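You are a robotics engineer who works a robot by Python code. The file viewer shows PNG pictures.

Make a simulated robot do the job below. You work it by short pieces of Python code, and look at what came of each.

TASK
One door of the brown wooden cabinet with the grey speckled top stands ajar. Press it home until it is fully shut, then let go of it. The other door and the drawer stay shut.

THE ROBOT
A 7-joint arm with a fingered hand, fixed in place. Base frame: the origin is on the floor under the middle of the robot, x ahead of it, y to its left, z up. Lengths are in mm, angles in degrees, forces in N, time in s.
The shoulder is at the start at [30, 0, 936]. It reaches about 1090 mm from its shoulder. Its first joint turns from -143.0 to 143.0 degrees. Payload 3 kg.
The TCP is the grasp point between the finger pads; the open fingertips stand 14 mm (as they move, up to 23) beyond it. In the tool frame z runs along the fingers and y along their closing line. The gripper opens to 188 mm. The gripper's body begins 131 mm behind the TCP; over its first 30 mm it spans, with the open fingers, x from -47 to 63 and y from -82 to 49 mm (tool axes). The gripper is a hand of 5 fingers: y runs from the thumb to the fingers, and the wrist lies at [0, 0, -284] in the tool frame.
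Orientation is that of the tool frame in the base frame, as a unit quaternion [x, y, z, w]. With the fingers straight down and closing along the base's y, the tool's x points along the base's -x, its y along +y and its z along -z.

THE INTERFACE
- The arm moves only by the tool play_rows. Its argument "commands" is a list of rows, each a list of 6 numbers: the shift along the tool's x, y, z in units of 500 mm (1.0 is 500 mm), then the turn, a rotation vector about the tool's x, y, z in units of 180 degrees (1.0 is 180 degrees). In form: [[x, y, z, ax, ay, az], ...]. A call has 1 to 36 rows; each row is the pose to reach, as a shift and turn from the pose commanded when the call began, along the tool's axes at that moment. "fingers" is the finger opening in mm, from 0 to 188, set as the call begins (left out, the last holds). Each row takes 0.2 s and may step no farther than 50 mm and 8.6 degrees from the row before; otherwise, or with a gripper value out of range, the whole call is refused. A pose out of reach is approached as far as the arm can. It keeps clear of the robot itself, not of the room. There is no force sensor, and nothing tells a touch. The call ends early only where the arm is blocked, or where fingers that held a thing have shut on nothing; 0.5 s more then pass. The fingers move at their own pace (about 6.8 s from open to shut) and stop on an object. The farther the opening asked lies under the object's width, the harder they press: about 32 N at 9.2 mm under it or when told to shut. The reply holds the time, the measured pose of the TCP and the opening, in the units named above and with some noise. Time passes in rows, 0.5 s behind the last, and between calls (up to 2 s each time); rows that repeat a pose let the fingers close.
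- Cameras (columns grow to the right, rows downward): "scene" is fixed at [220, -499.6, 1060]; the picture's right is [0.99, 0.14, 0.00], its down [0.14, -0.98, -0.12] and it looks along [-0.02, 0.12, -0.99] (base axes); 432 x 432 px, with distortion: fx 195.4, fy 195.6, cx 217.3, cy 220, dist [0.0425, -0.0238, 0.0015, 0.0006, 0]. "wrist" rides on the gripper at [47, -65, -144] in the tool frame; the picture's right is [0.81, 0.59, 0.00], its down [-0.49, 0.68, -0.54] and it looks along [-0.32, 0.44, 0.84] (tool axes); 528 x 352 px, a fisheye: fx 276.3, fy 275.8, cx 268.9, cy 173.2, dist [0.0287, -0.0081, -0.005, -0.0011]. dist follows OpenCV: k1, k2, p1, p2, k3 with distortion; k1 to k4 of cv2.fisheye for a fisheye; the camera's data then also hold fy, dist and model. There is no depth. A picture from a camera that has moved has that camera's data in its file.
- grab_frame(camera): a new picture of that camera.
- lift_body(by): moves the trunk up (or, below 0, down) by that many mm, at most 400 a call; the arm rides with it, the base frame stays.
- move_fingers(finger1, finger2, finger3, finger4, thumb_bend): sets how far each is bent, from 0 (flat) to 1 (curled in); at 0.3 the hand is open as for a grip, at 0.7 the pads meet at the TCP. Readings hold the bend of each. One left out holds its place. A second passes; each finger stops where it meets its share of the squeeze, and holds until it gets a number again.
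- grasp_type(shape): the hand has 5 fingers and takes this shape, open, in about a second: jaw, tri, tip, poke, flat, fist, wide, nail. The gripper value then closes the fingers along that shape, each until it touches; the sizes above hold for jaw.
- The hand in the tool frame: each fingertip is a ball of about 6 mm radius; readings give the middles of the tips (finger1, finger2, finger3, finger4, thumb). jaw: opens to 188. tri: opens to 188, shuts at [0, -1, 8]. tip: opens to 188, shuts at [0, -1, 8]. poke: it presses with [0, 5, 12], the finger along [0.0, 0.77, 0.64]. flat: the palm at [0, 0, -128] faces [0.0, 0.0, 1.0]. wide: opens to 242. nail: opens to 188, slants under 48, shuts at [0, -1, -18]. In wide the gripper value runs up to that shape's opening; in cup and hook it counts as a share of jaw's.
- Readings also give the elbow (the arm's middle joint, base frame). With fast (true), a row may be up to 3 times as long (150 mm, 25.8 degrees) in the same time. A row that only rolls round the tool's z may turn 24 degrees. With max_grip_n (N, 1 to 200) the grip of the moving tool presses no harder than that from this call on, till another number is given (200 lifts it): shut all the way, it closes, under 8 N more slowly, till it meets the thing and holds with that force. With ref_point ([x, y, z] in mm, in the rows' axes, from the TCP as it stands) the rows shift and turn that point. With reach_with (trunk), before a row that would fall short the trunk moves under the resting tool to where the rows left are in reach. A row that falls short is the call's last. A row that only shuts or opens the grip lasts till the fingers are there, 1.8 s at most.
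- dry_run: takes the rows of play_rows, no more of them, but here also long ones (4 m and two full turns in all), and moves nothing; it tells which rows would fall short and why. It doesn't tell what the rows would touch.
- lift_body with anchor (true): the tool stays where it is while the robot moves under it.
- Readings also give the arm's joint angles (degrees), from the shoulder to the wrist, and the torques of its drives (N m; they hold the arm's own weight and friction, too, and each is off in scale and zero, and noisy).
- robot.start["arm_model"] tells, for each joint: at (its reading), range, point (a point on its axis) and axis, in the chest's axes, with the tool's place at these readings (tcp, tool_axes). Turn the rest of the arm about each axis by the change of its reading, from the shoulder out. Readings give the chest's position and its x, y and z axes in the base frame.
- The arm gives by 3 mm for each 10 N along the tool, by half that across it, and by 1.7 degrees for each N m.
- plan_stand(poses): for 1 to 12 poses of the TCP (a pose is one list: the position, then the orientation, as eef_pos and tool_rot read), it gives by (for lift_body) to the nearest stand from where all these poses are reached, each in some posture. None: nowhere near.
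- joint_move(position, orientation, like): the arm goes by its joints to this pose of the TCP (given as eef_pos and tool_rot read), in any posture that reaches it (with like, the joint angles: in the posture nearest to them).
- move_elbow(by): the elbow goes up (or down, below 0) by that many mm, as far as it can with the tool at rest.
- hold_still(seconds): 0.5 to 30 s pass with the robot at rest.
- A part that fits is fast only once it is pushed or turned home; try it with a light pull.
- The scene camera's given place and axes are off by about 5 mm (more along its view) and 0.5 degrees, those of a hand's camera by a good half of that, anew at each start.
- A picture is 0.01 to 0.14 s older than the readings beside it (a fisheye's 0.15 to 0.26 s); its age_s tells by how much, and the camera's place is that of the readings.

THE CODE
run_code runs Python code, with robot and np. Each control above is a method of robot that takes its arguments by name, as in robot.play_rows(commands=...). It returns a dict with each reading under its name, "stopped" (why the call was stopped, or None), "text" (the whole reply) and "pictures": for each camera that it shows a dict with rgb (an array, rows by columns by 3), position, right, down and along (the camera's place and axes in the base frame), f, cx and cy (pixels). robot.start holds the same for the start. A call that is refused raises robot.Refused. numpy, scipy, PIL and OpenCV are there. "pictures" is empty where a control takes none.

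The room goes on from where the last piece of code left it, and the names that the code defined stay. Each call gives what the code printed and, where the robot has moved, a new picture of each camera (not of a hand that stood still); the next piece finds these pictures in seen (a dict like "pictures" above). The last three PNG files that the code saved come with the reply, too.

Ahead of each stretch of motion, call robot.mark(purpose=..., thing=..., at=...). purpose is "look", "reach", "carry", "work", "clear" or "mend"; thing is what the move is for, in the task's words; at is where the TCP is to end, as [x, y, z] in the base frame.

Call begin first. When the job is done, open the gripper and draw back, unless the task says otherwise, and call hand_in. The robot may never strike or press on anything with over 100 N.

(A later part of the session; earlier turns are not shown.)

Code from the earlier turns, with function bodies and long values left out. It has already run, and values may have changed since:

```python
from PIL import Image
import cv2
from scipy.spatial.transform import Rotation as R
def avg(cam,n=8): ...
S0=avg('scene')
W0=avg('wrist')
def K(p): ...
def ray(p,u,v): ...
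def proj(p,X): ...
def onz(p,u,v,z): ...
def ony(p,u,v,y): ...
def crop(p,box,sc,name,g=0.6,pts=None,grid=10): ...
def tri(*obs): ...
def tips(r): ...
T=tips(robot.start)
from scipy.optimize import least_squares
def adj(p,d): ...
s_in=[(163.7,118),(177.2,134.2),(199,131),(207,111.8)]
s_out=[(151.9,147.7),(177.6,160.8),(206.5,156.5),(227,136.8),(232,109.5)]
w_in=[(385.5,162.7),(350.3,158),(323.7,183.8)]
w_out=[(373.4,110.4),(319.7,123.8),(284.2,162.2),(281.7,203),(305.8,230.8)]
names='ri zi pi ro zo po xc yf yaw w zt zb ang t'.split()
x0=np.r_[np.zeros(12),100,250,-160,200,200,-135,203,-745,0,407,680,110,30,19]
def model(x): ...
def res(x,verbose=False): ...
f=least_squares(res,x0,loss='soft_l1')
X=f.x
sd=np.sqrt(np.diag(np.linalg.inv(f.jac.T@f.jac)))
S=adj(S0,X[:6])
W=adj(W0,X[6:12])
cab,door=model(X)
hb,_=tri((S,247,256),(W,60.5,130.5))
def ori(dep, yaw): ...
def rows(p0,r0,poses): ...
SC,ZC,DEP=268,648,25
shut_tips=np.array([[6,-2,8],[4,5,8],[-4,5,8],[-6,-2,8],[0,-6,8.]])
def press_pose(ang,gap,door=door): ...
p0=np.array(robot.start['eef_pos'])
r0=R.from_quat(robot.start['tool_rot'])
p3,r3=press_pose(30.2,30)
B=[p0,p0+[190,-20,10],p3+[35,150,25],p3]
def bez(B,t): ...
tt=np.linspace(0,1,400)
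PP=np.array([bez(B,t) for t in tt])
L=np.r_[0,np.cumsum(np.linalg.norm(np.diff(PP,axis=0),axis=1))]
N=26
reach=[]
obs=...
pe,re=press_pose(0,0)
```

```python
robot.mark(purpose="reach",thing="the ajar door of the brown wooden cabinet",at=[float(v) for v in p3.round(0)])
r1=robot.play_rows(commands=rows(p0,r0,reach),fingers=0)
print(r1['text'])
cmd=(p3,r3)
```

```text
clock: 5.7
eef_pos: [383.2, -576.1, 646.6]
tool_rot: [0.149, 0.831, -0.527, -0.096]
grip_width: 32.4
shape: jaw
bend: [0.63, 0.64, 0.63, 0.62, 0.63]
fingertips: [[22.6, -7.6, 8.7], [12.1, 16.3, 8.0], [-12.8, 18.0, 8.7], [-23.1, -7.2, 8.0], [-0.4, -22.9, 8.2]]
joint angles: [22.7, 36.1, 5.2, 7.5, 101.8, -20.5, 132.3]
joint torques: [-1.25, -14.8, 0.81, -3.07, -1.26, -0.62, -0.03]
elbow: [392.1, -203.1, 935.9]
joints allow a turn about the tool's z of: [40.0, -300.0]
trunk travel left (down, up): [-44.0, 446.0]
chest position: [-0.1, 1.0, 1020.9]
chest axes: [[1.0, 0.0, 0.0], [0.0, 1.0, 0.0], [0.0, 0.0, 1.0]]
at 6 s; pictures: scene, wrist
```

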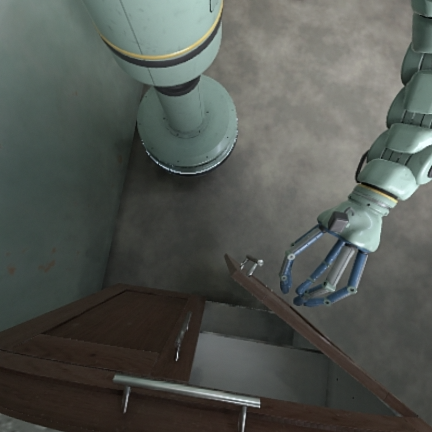

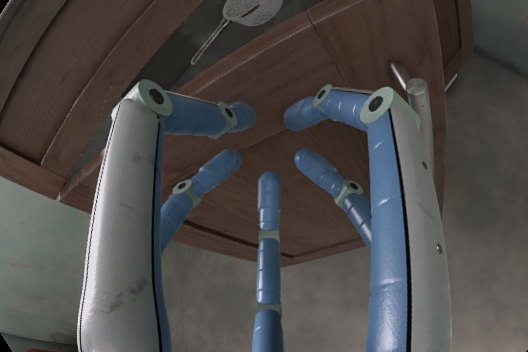

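```python
g=robot.grab_frame(camera='wrist'); print(g['text'])
S1=avg('scene'); W1=avg('wrist')
g=robot.grab_frame(camera='wrist'); print(g['text'], g.keys())
S1a=adj(S1,X[:6]);W1a=adj(W1,X[6:12])
pts=[door(s_,0,z) for s_ in np.linspace(0,394,21) for z in (683,152)]+[door(s_,0,z) for s_ in (0,394) for z in np.linspace(152,683,21)]+[cab(a,0,686) for a in np.linspace(0,395,21)]
crop(W1a,(0,0,528,352),3,'a.png',pts=proj(W1a,pts),grid=20)
crop(S1a,(210,200,400,360),7,'b.png',pts=proj(S1a,tips(g)) if 'fingertips' in g else None)
```

```text
taken
taken dict_keys(['stopped', 'text', 'taken', 'pictures'])
at 6 s; pictures: a.png, b.png
```

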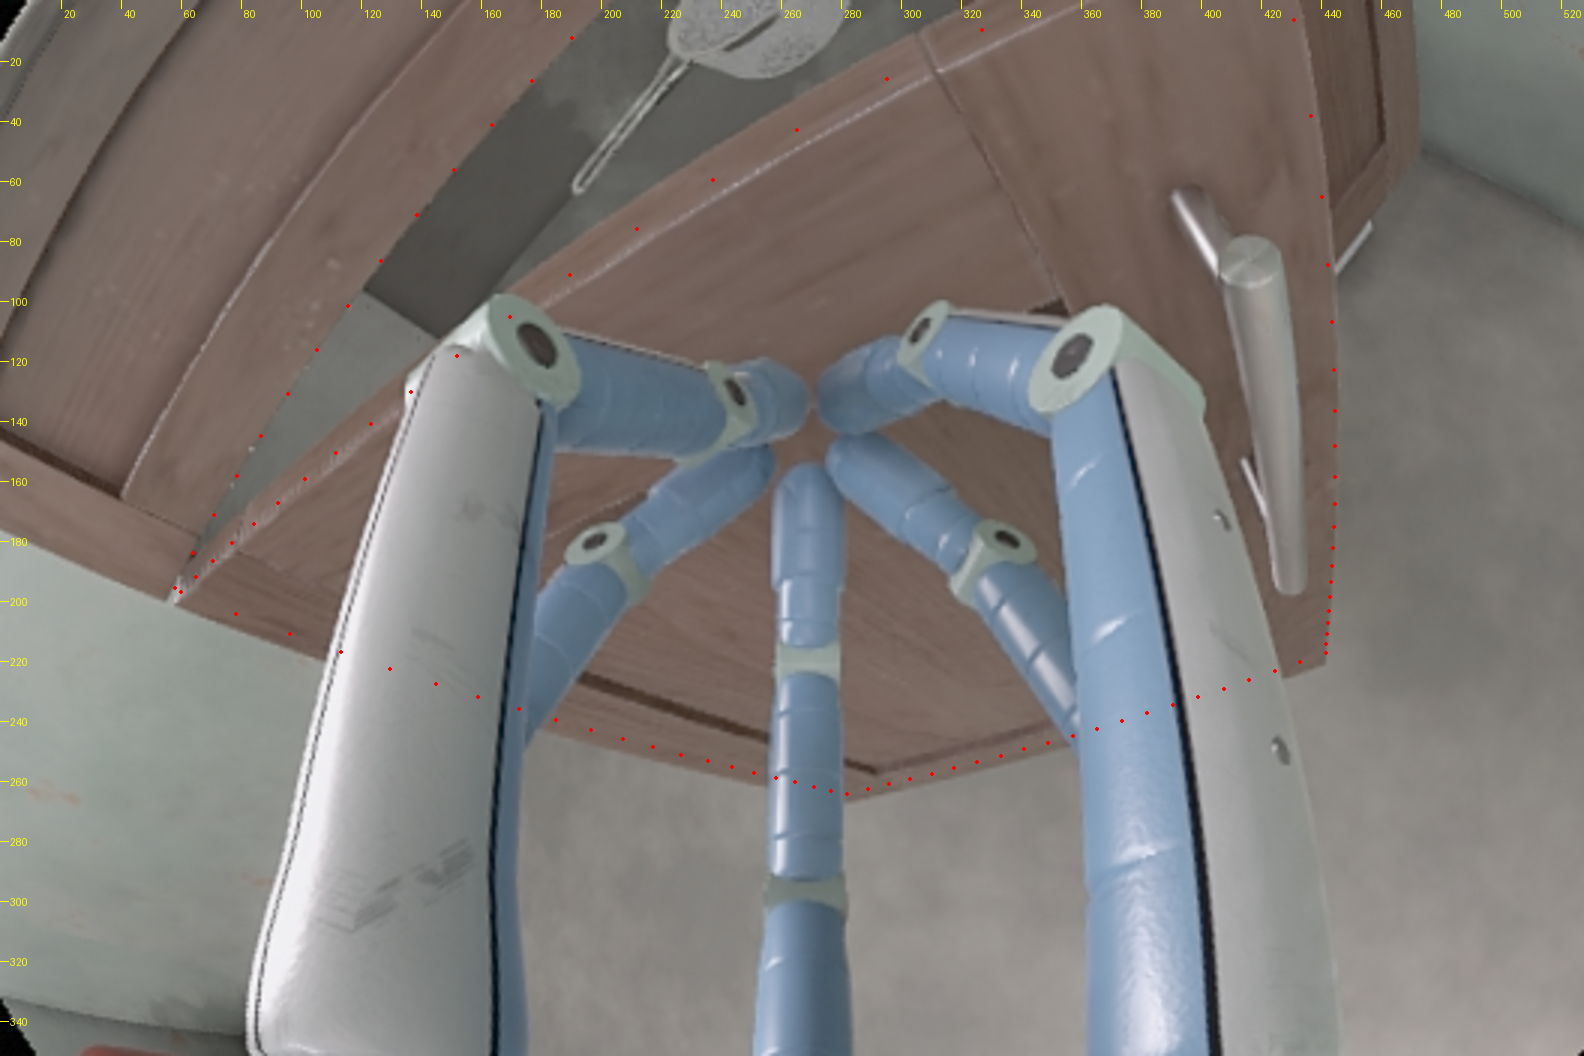

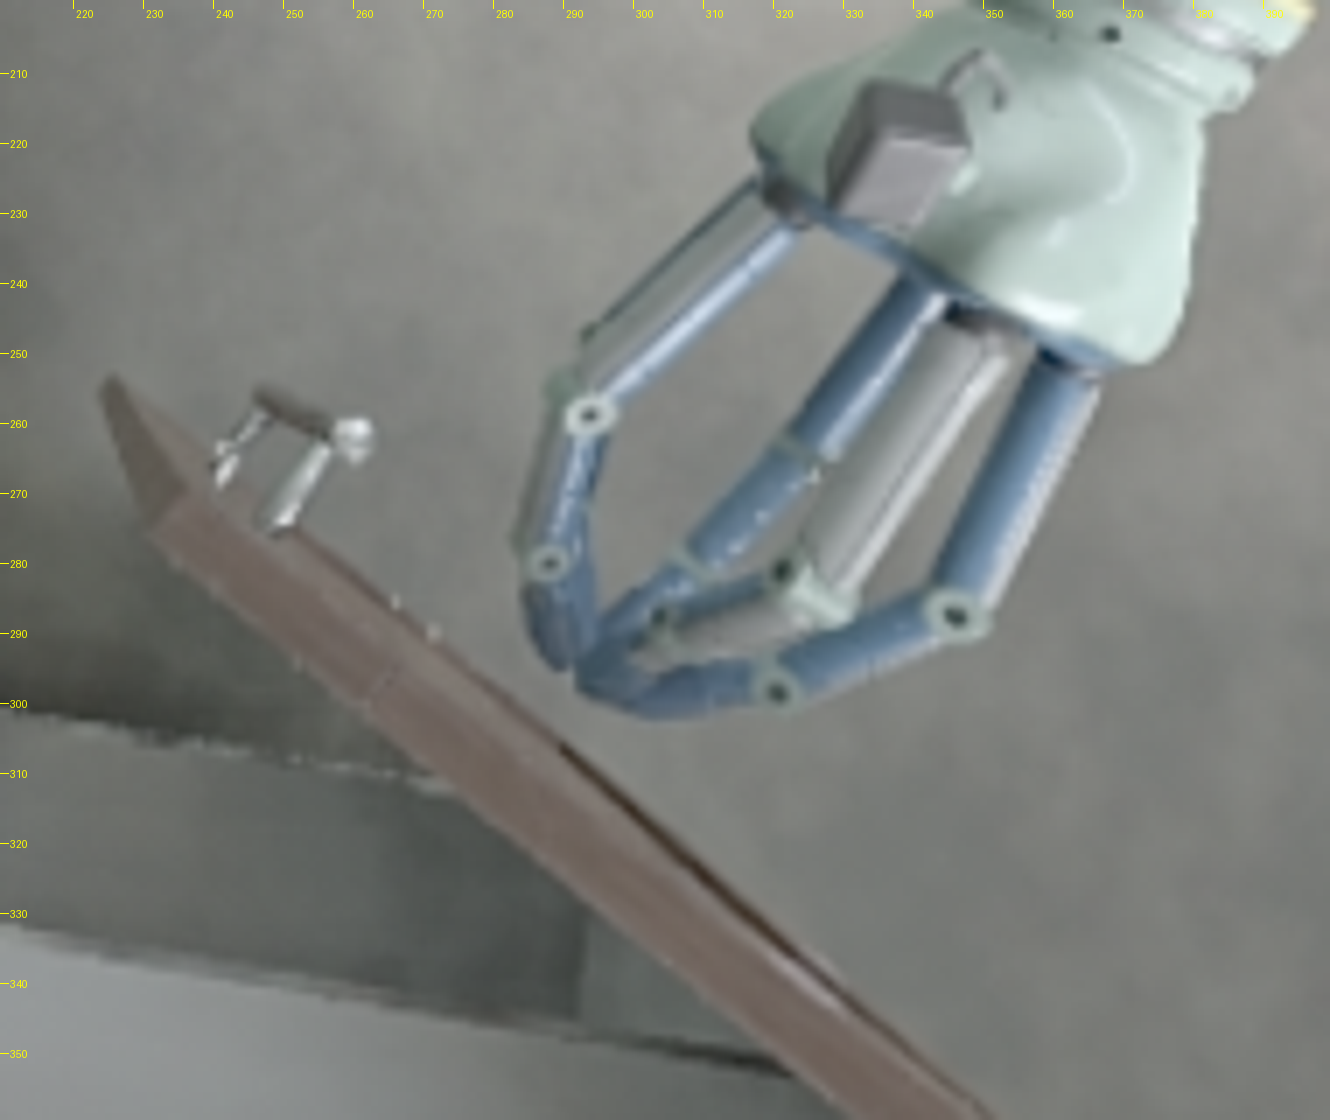

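```python
def lineres(p,uv,A,B_):
    nn=np.cross(A-p['position'],B_-p['position']); nn/=np.linalg.norm(nn); return ray(p,*uv)@nn*p['f']
def res2(x,verbose=False):
    r=[res(x[:26])]
    S=adj(S0,x[:6]); 
    Rr=r3*r0.inv()
    W=adj(W1,np.r_[Rr.apply(x[6:9]),Rr.apply(x[9:12])]+x[26:32]); r+= [x[26:29]/1.,x[29:32]/.2]
    cab,door=model(x); w,zt,zb,ang,t=x[21:26]; st=x[32]; H=x[33:36]
    def o(p,X_,uv,s=.7):
        e=(proj(p,X_)[0]-uv); r.append(e/s)
        if verbose: print(uv,e.round(1))
    o(W,door(0,0,zb),(283,266.5),1);o(W,door(w,0,zb),(441.5,221));o(W,door(0,0,zt),(57.5,200.5),1)
    o(W,door(w-st,0,zt),(312,23.5));o(S,door(w-st,0,zt),(267,293.5))
    o(W,door(w-st,-t,zt),(306,10.5));o(S,door(w-st,-t,zt),(262,300))
    o(W,door(st,0,zt),(78,184),1);o(S,door(st,0,zt),(388,392))
    o(W,H,(416.5,86.5));o(S,H,(260,262))
    for uv in [(176.5,27),(138.5,72),(121,95.5)]:
        e=lineres(W,uv,cab(0,0,zt+3),cab(400,0,zt+3)); r.append([e/1.5])
        if verbose: print(uv,round(e,1))
    for uv in [(358,1),(240,61),(186,99)]:
        e=lineres(W,uv,door(0,0,zt),door(400,0,zt)); r.append([e/1])
        if verbose: print(uv,round(e,1))
    return np.concatenate(r)
f=least_squares(res2,np.r_[X,np.zeros(6),70,300,-534,656],loss='soft_l1'); X2=f.x
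res2(X2,True); sd=np.sqrt(np.diag(np.linalg.inv(f.jac.T@f.jac)))
print(X2[:12].round(2),X2[26:].round(1)); print({n:(float(round(v,1)),float(round(s_,1))) for n,v,s_ in zip(names,X2[12:],sd[12:])})
cab2,door2=model(X2)
print(door2(0,0,680),door2(SC,0,ZC,0),door2(SC,0,ZC),press_pose(0,0,door2)[0])
```

```text
(283, 266.5) [-1.2  0.4]
(441.5, 221) [ 0.1 -0.3]
(57.5, 200.5) [0.2 0.9]
(312, 23.5) [-0.1 -0.3]
(267, 293.5) [-0.4  0.2]
(306, 10.5) [0.  0.1]
(262, 300) [-0.5  0.6]
(78, 184) [-0.1 -1.1]
(388, 392) [-0.3  0.2]
(416.5, 86.5) [0. 0.]
(260, 262) [0.  0.1]
(176.5, 27) 0.6
(138.5, 72) 0.1
(121, 95.5) -0.3
(358, 1) 0.1
(240, 61) -2.2
(186, 99) 0.3
[-6.68 -7.9  -5.95 -0.5   0.21  0.12 -0.03  0.69 -4.23  0.15 -0.28  0.05] [-3.000e-01 -1.000e-01  2.000e-01 -0.000e+00 -0.000e+00  0.000e+00
  6.920e+01  3.031e+02 -5.350e+02  6.473e+02]
{'ri': (91.6, 0.9), 'zi': (279.3, 3.1), 'pi': (-163.2, 0.6), 'ro': (198.1, 0.9), 'zo': (268.3, 3.0), 'po': (-127.1, 0.3), 'xc': (198.0, 2.1), 'yf': (-750.8, 2.3), 'yaw': (-0.2, 0.2), 'w': (396.8, 2.5), 'zt': (682.5, 2.1), 'zb': (145.7, 4.9), 'ang': (30.2, 0.2), 't': (15.4, 0.7)}
[ 596.35115035 -751.94213861  680.        ] [ 328.35221741 -751.18586762  648.        ] [ 364.99496904 -616.67086535  648.        ] [ 328.36914885 -735.39971965  645.94309937]
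at 6 s; pictures: none, as the robot has not moved
```

```python
pc,rc=press_pose(30.2,0,door2)
way=[(p3,r3),(pc,rc)]+[press_pose(a,0,door2) for a in np.linspace(29,0,30)]+[press_pose(0,-2.5,door2)]
def resample(way,N):
    from scipy.spatial.transform import Slerp
    P=np.array([w[0] for w in way]); L=np.r_[0,np.cumsum(np.linalg.norm(np.diff(P,axis=0),axis=1))]
    sl=Slerp(L,R.concatenate([w[1] for w in way])); out=[]
    for i in range(1,N+1):
        u=i/N; u=min(u*u*(3-2*u)*L[-1],L[-1])
        out.append((np.array([np.interp(u,L,P[:,k]) for k in range(3)]),sl(u)))
    return out
push=resample(way,18)
rw=rows(*cmd,push)
d=robot.dry_run(commands=rw); print(d['text'])
if 'every row is in reach' in d['text']:
    robot.mark(purpose="work",thing="the ajar door of the brown wooden cabinet",at=[float(v) for v in push[-1][0].round(0)])
    r2=robot.play_rows(commands=rw); print(r2['text']); cmd=push[-1]; print(cmd[0],cmd[1].as_quat())
```

```text
every row is in reach
fingertips at the last pose, as now bent (base frame): [[318.0, -746.0, 645.0], [323.0, -742.0, 636.0], [333.0, -742.0, 636.0], [339.0, -746.0, 645.0], [328.0, -748.0, 650.0]]
clock: 10.6
eef_pos: [328.3, -732.8, 645.2]
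tool_rot: [0.0, 0.844, -0.537, -0.003]
grip_width: 2.4
shape: jaw
bend: [0.69, 0.7, 0.69, 0.69, 0.7]
fingertips: [[8.2, -2.7, 7.0], [3.8, 6.3, 7.8], [-4.7, 6.2, 8.0], [-8.8, -3.2, 6.3], [-0.1, -4.4, 6.4]]
joint angles: [47.6, 35.0, 4.4, 10.3, 53.0, -12.7, 151.7]
joint torques: [0.01, -26.07, 3.08, -15.97, -1.48, -3.67, -0.08]
elbow: [278.2, -326.2, 941.7]
joints allow a turn about the tool's z of: [20.0, -320.0]
trunk travel left (down, up): [-44.0, 446.0]
chest position: [-0.5, 1.2, 1020.8]
chest axes: [[1.0, 0.0003, 0.0005], [-0.0003, 1.0, -0.0001], [-0.0005, 0.0001, 1.0]]
[ 328.36209409 -737.89970969  645.94309937] [ 0.          0.84339145 -0.53729961  0.        ]
at 11 s; pictures: scene, wrist
```

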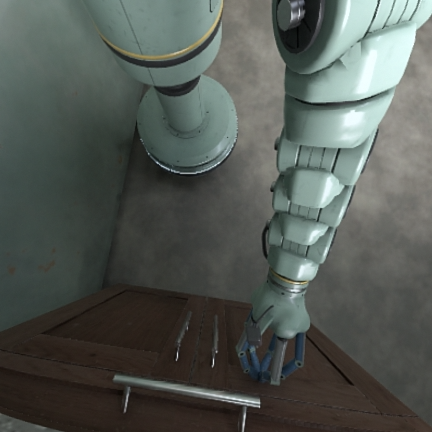

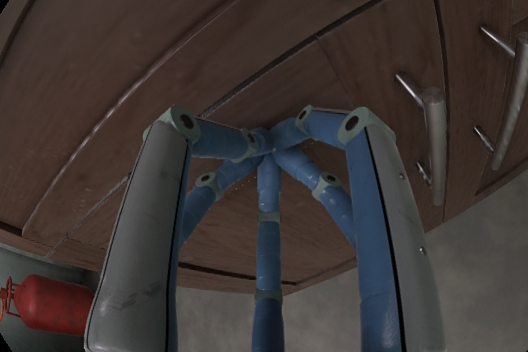

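```python
S2=avg('scene'); W2=avg('wrist')
crop(W2,(0,0,528,352),3,'a.png',g=.5,grid=20)
crop(W2,(280,0,528,240),5,'b.png',g=.45,grid=20)
crop(S2,(140,280,290,410),9,'c.png',g=.45)
```

```text
at 11 s; pictures: a.png, b.png, c.png
```

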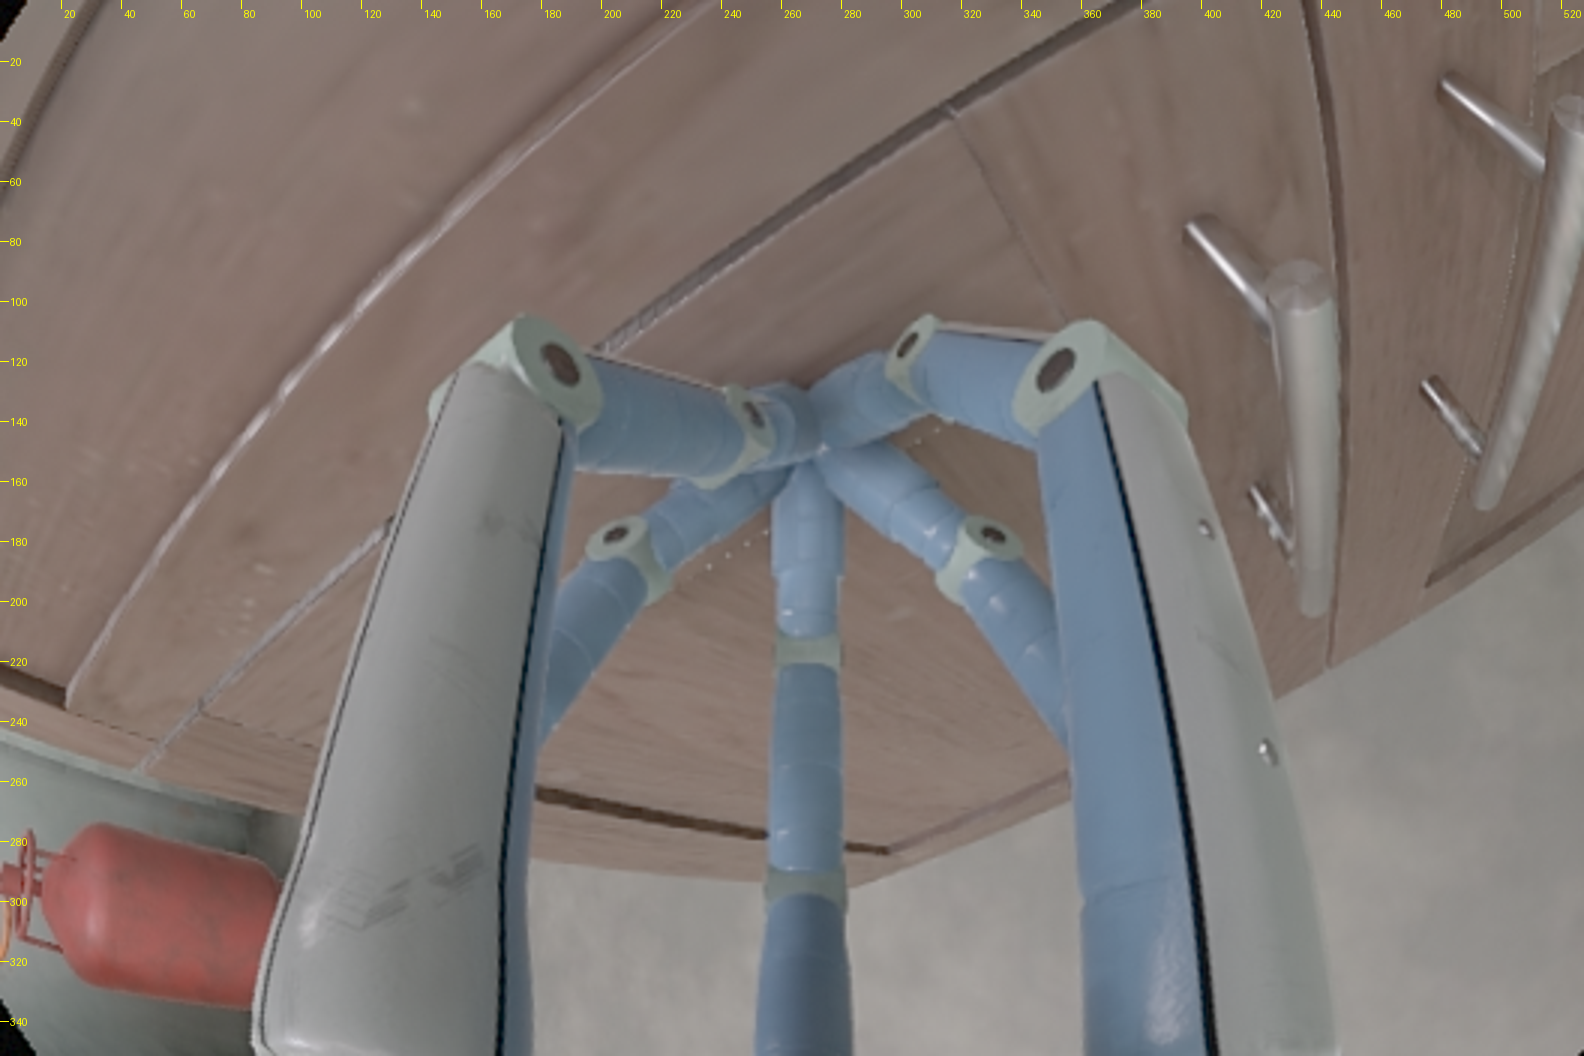

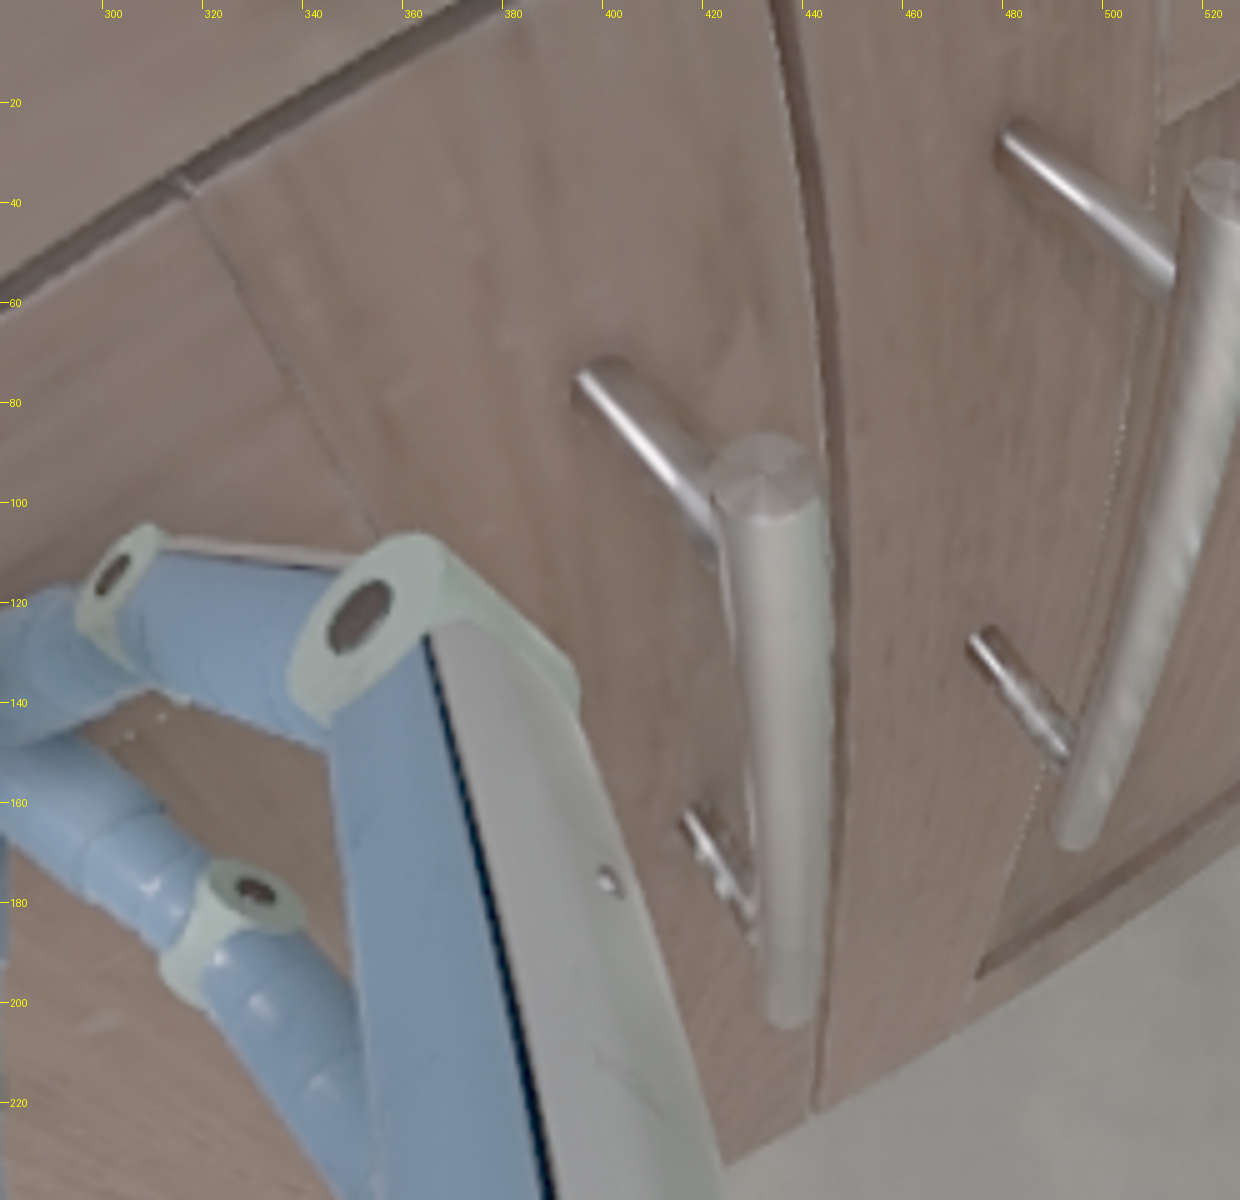

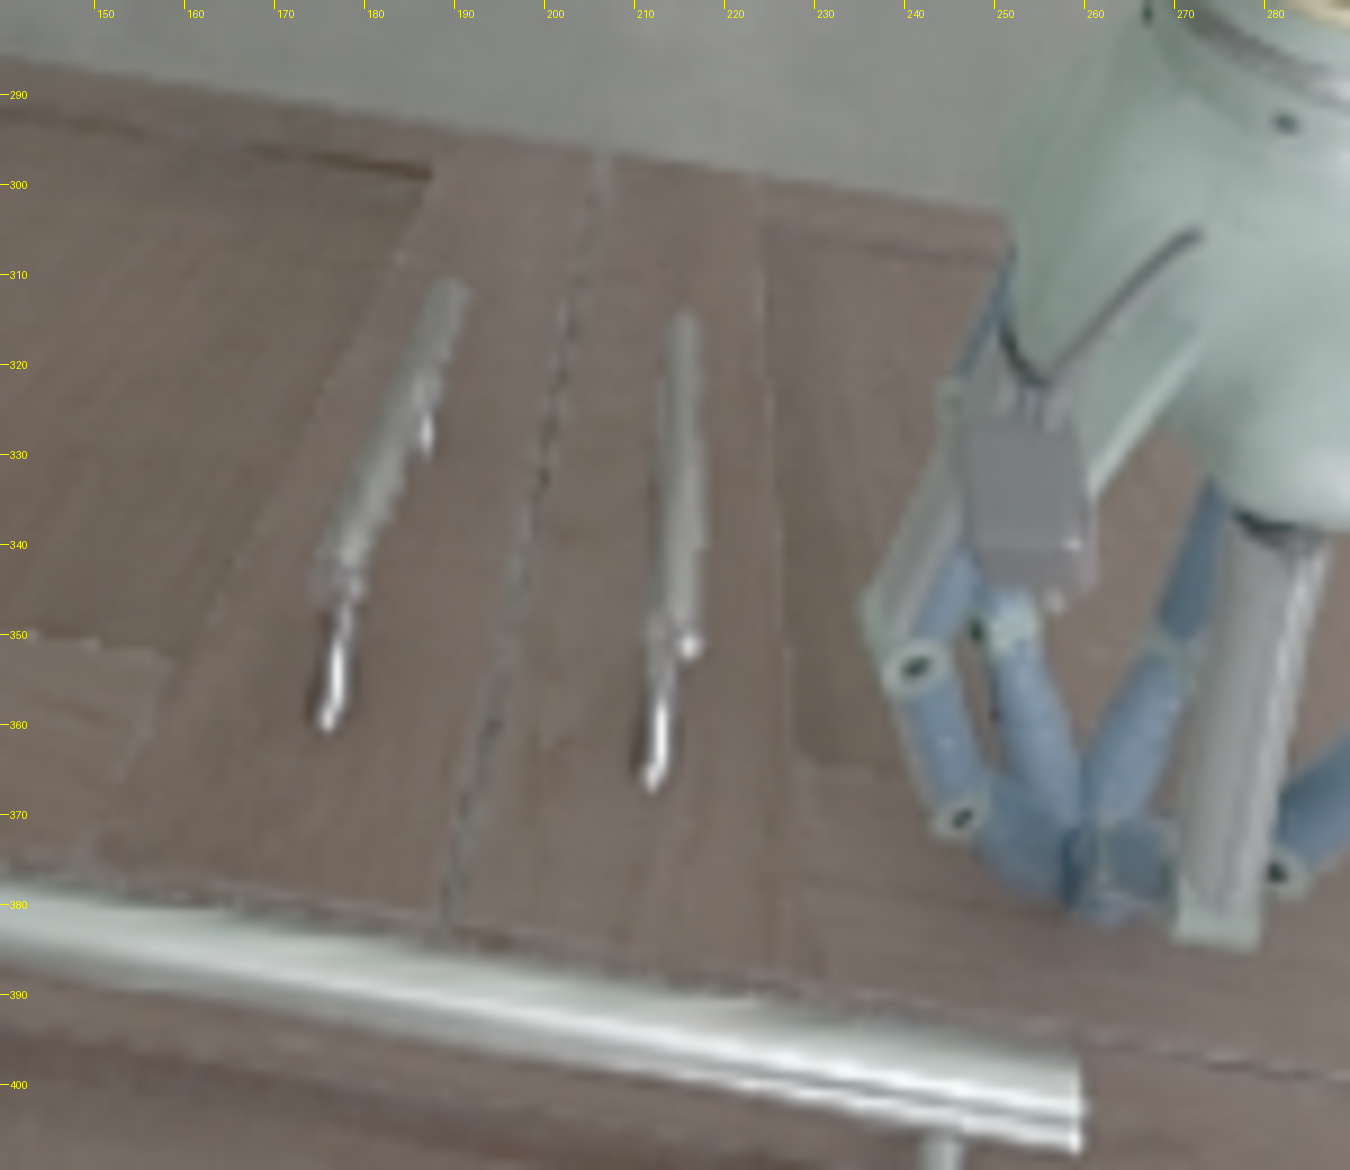

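```python
S=adj(S2,X2[:6]); Rr=cmd[1]*r0.inv(); W=adj(W2,np.r_[Rr.apply(X2[6:9]),Rr.apply(X2[9:12])])
print('post roots scene',onz(S,176,360.6,628).round(1),onz(S,211.9,367.1,628).round(1))
print('handle bottoms scene',onz(S,189.6,310.7,478).round(1),onz(S,215.6,314.6,478).round(1))
print('handle tops wrist',onz(W,524,37.5,647).round(1),onz(W,432.5,94.5,647).round(1))
print('post roots wrist',onz(W,481.5,27,626).round(1),onz(W,399,75.5,626).round(1))
print('tri',tri((S,176,360.6),(W,481.5,27)),tri((S,211.9,367.1),(W,399,75.5)))
# width of the seam under the drawer, along the door
from scipy.ndimage import map_coordinates
G=W2['rgb'].mean(2)
xs=np.arange(225,600,1.);zs=np.arange(700,665,-.25)
uv=proj(W,[[x_,-750,z] for z in zs for x_ in xs])
I=map_coordinates(G,[uv[:,1],uv[:,0]],order=3).reshape(len(zs),len(xs))
Image.fromarray(np.clip((I-20)*3.5,0,255).astype(np.uint8)).resize((1500,560),Image.BICUBIC).save('a.png')
```

```text
post roots scene [ 163.3 -751.5  628. ] [ 236.  -752.8  628. ]
handle bottoms scene [ 161.2 -706.9  478. ] [ 234.7 -706.6  478. ]
handle tops wrist [ 163.3 -710.3  647. ] [ 235.2 -710.2  647. ]
post roots wrist [ 160.5 -749.5  626. ] [ 234.7 -749.5  626. ]
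tri (array([ 162.9, -749.1,  628.9]), [array([-0.1, -1. ]), array([-1.9, -1.6])]) (array([ 235.1, -752.4,  625.2]), [array([-0.4, -1.1]), array([-2.7, -1.4])])
at 11 s; pictures: a.png
```

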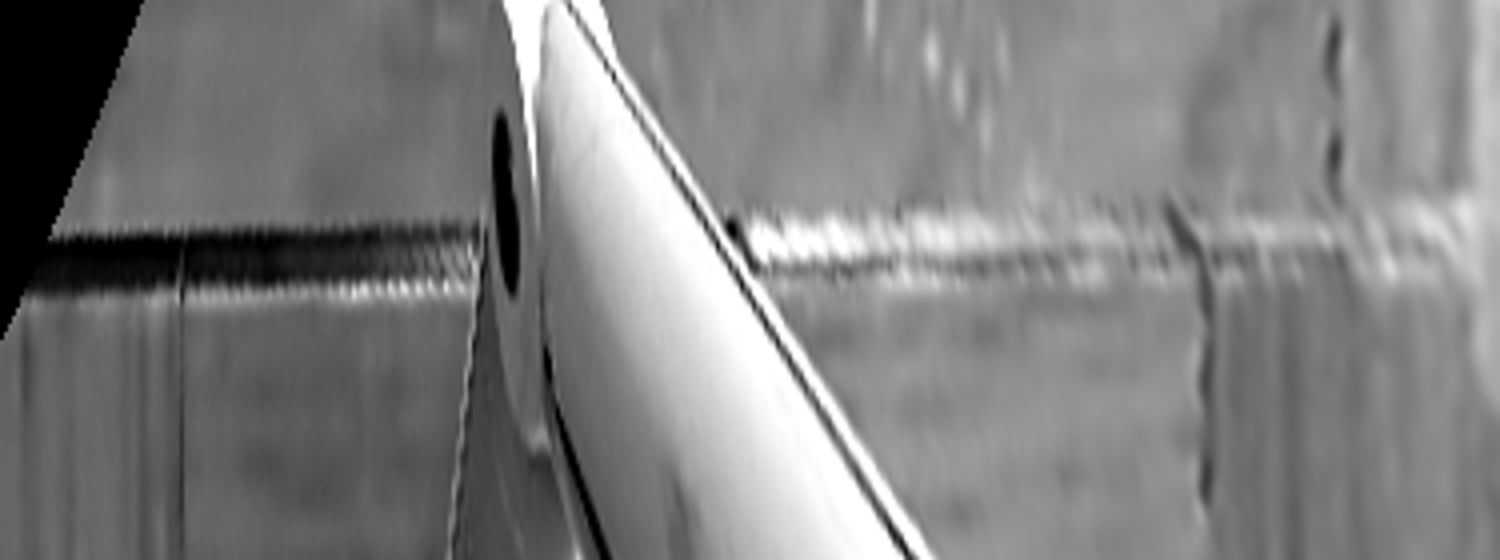

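```python
pE=cmd[0]+np.array([0,165,45.])
N=13; back=[]
for i in range(1,N+1):
    u=i/N; u=.75*u*u*(3-2*u)+.25*np.sin(u*np.pi/2)
    back.append((cmd[0]+(pE-cmd[0])*u,cmd[1]))
rw=rows(*cmd,back)
d=robot.dry_run(commands=rw); print(d['text'])
if 'every row is in reach' in d['text']:
    robot.mark(purpose="clear",thing="the shut door of the brown wooden cabinet",at=[float(v) for v in pE.round(0)])
    r4=robot.play_rows(commands=rw,fingers=100); print(r4['text']); cmd=back[-1]
```

```text
every row is in reach
fingertips at the last pose, as now bent (base frame): [[321.0, -580.0, 691.0], [325.0, -577.0, 682.0], [333.0, -577.0, 682.0], [337.0, -580.0, 691.0], [329.0, -581.0, 692.0]]
clock: 14.1
eef_pos: [328.3, -573.6, 690.7]
tool_rot: [0.0, 0.843, -0.538, -0.001]
grip_width: 100.5
shape: jaw
bend: [0.49, 0.49, 0.48, 0.49, 0.49]
fingertips: [[53.6, -17.4, 8.1], [33.1, 45.7, 8.1], [-32.9, 45.3, 8.5], [-53.7, -16.8, 8.2], [0.1, -55.8, 7.4]]
joint angles: [22.8, 27.0, 18.2, 23.5, 34.0, -21.8, 172.9]
joint torques: [0.03, -11.34, -6.82, 1.02, -0.1, -1.19, -0.07]
elbow: [308.5, -251.0, 1026.1]
joints allow a turn about the tool's z of: [0.0, -350.0]
trunk travel left (down, up): [-44.0, 446.0]
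chest position: [0.3, 0.0, 1021.0]
chest axes: [[1.0, 0.0001, 0.0], [-0.0001, 1.0, 0.0002], [0.0, -0.0002, 1.0]]
at 14 s; pictures: scene, wrist
```

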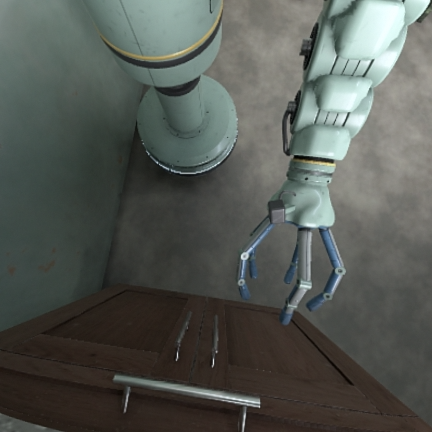

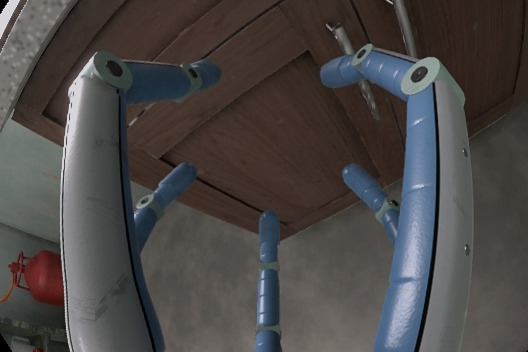

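```python
S3=avg('scene',12); W3=avg('wrist')
crop(S3,(140,280,290,410),9,'a.png',g=.45)
crop(W3,(0,0,528,352),3,'b.png',g=.5,grid=20)
def shift(A,B_,box):
    a=A['rgb'].mean(2)[box[1]:box[3],box[0]:box[2]].astype(np.float32); b=B_['rgb'].mean(2)[box[1]:box[3],box[0]:box[2]].astype(np.float32)
    c,M=cv2.findTransformECC(a,b,np.eye(2,3,dtype=np.float32),cv2.MOTION_TRANSLATION,(3,200,1e-6),None,1); return round(c,3),M[:,2].round(2)
print('pushed door handle, pressed vs let go',shift(S2,S3,(205,308,223,372)))
print('other door handle, start vs now',shift(S0,S3,(168,335,186,366)))
print('drawer handle, start vs now',shift(S0,S3,(105,368,150,418)))
```

```text
pushed door handle, pressed vs let go (0.993, array([ 0.04, -0.  ], dtype=float32))
other door handle, start vs now (0.992, array([-0.02, -0.04], dtype=float32))
drawer handle, start vs now (0.999, array([ 0.01, -0.01], dtype=float32))
at 14 s; pictures: a.png, b.png
```

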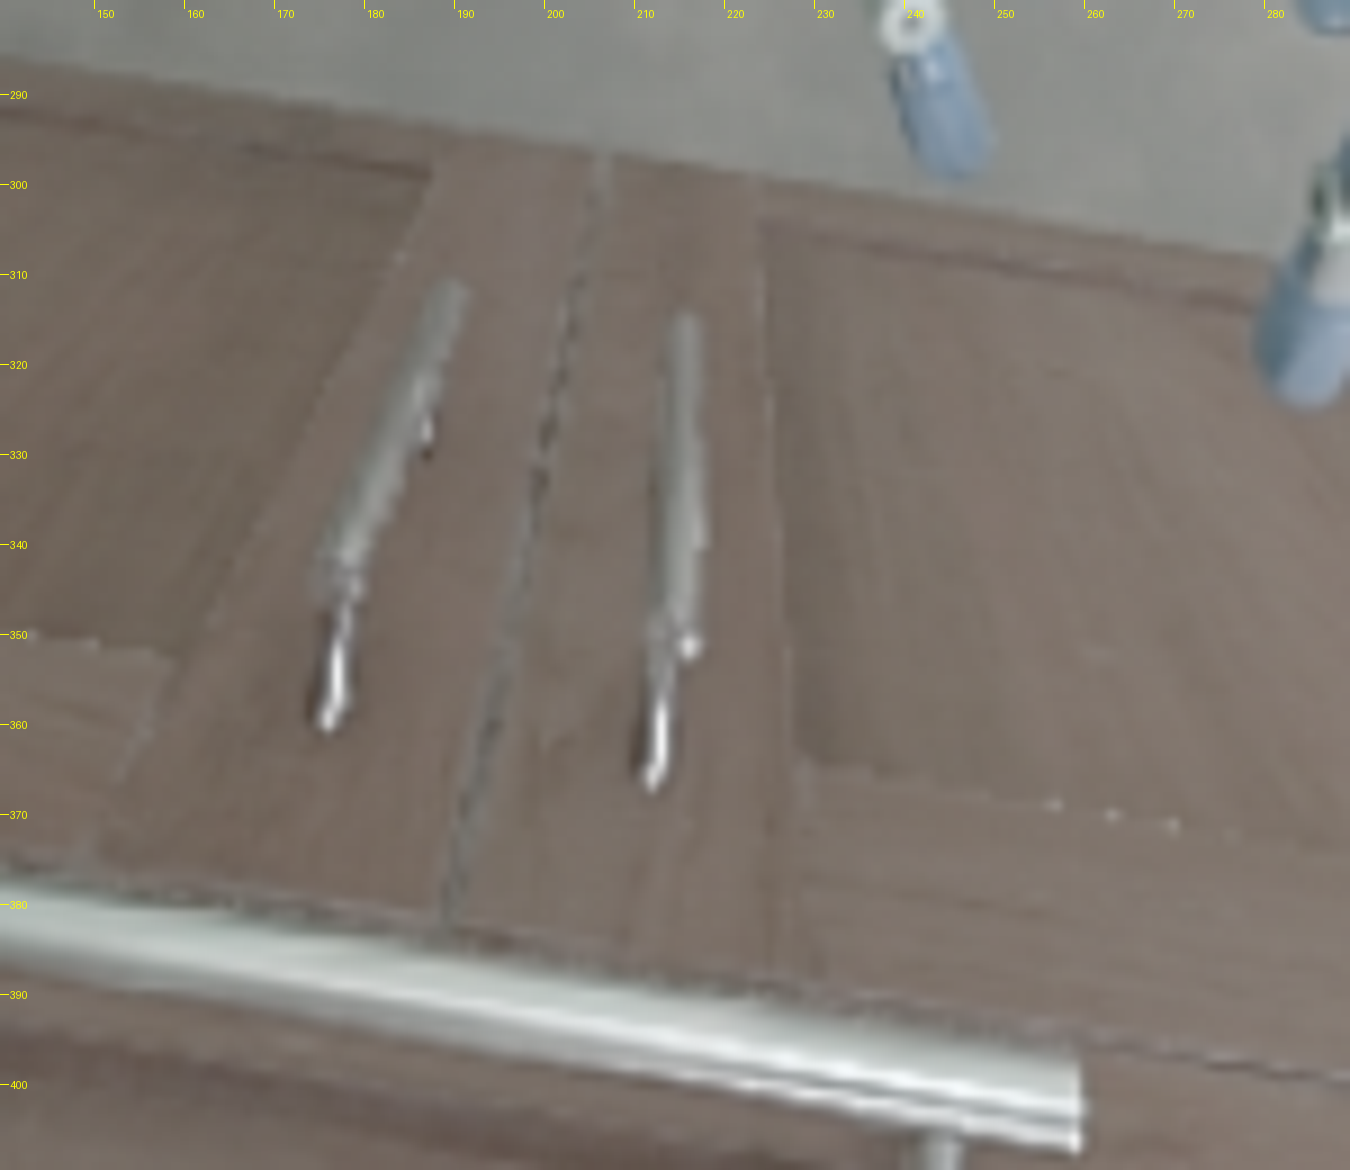

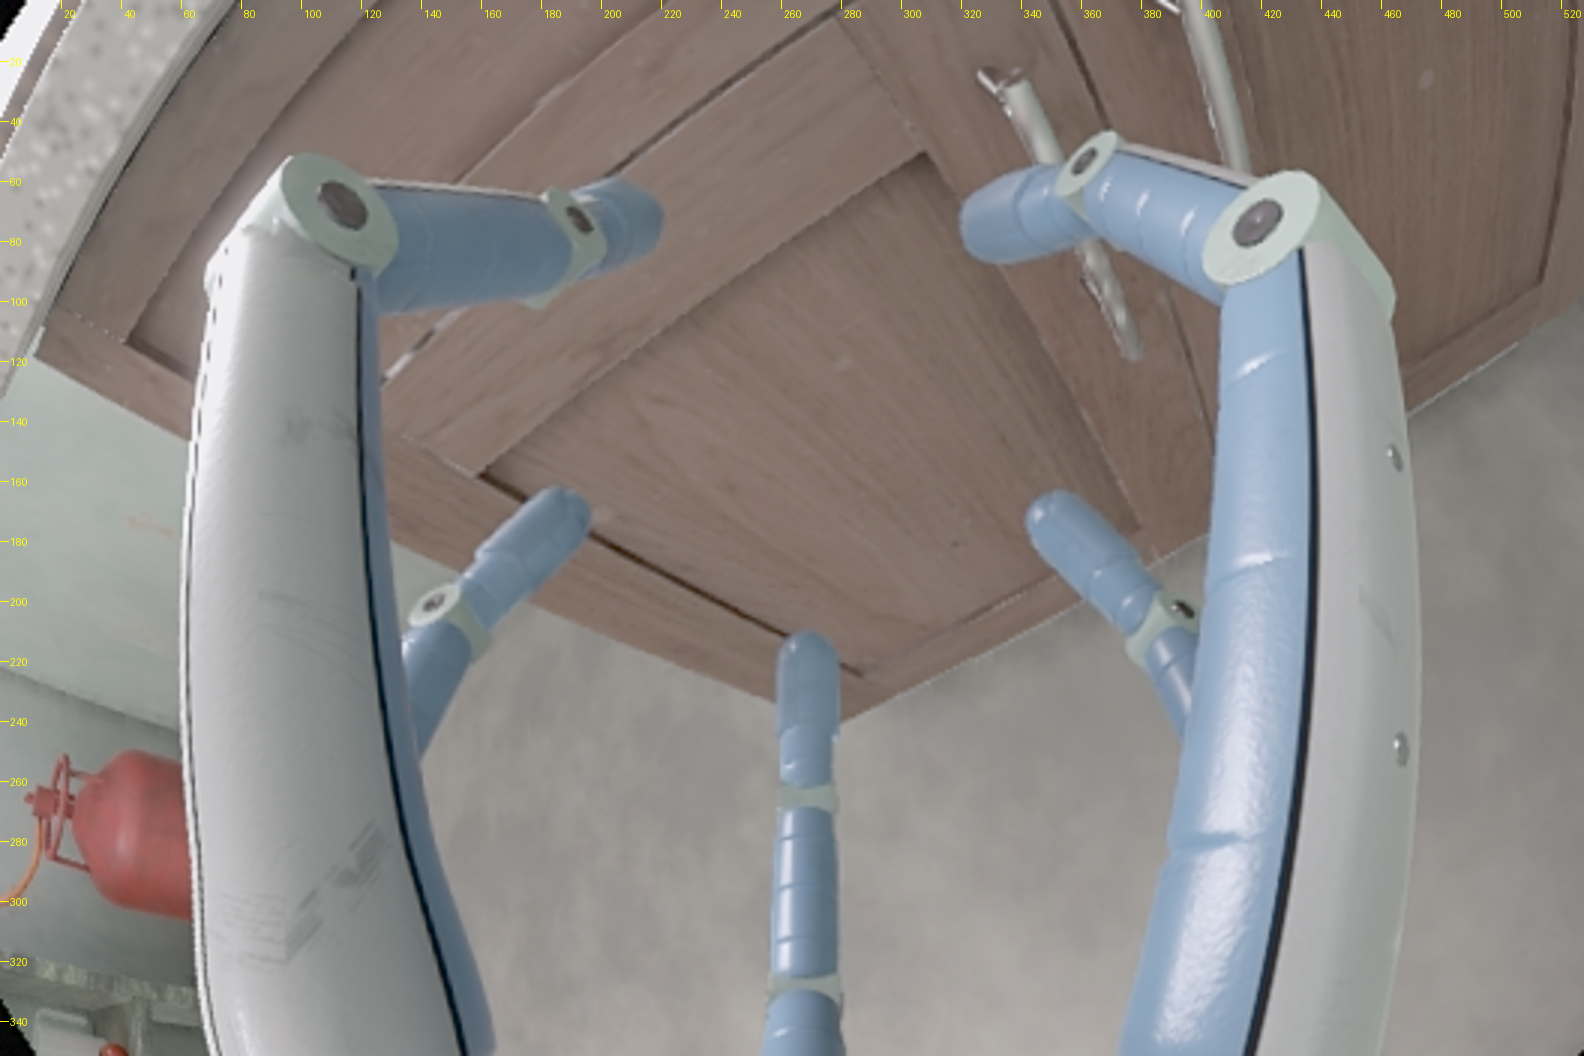

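Request:
hand_in()

```text
Handed in.
```

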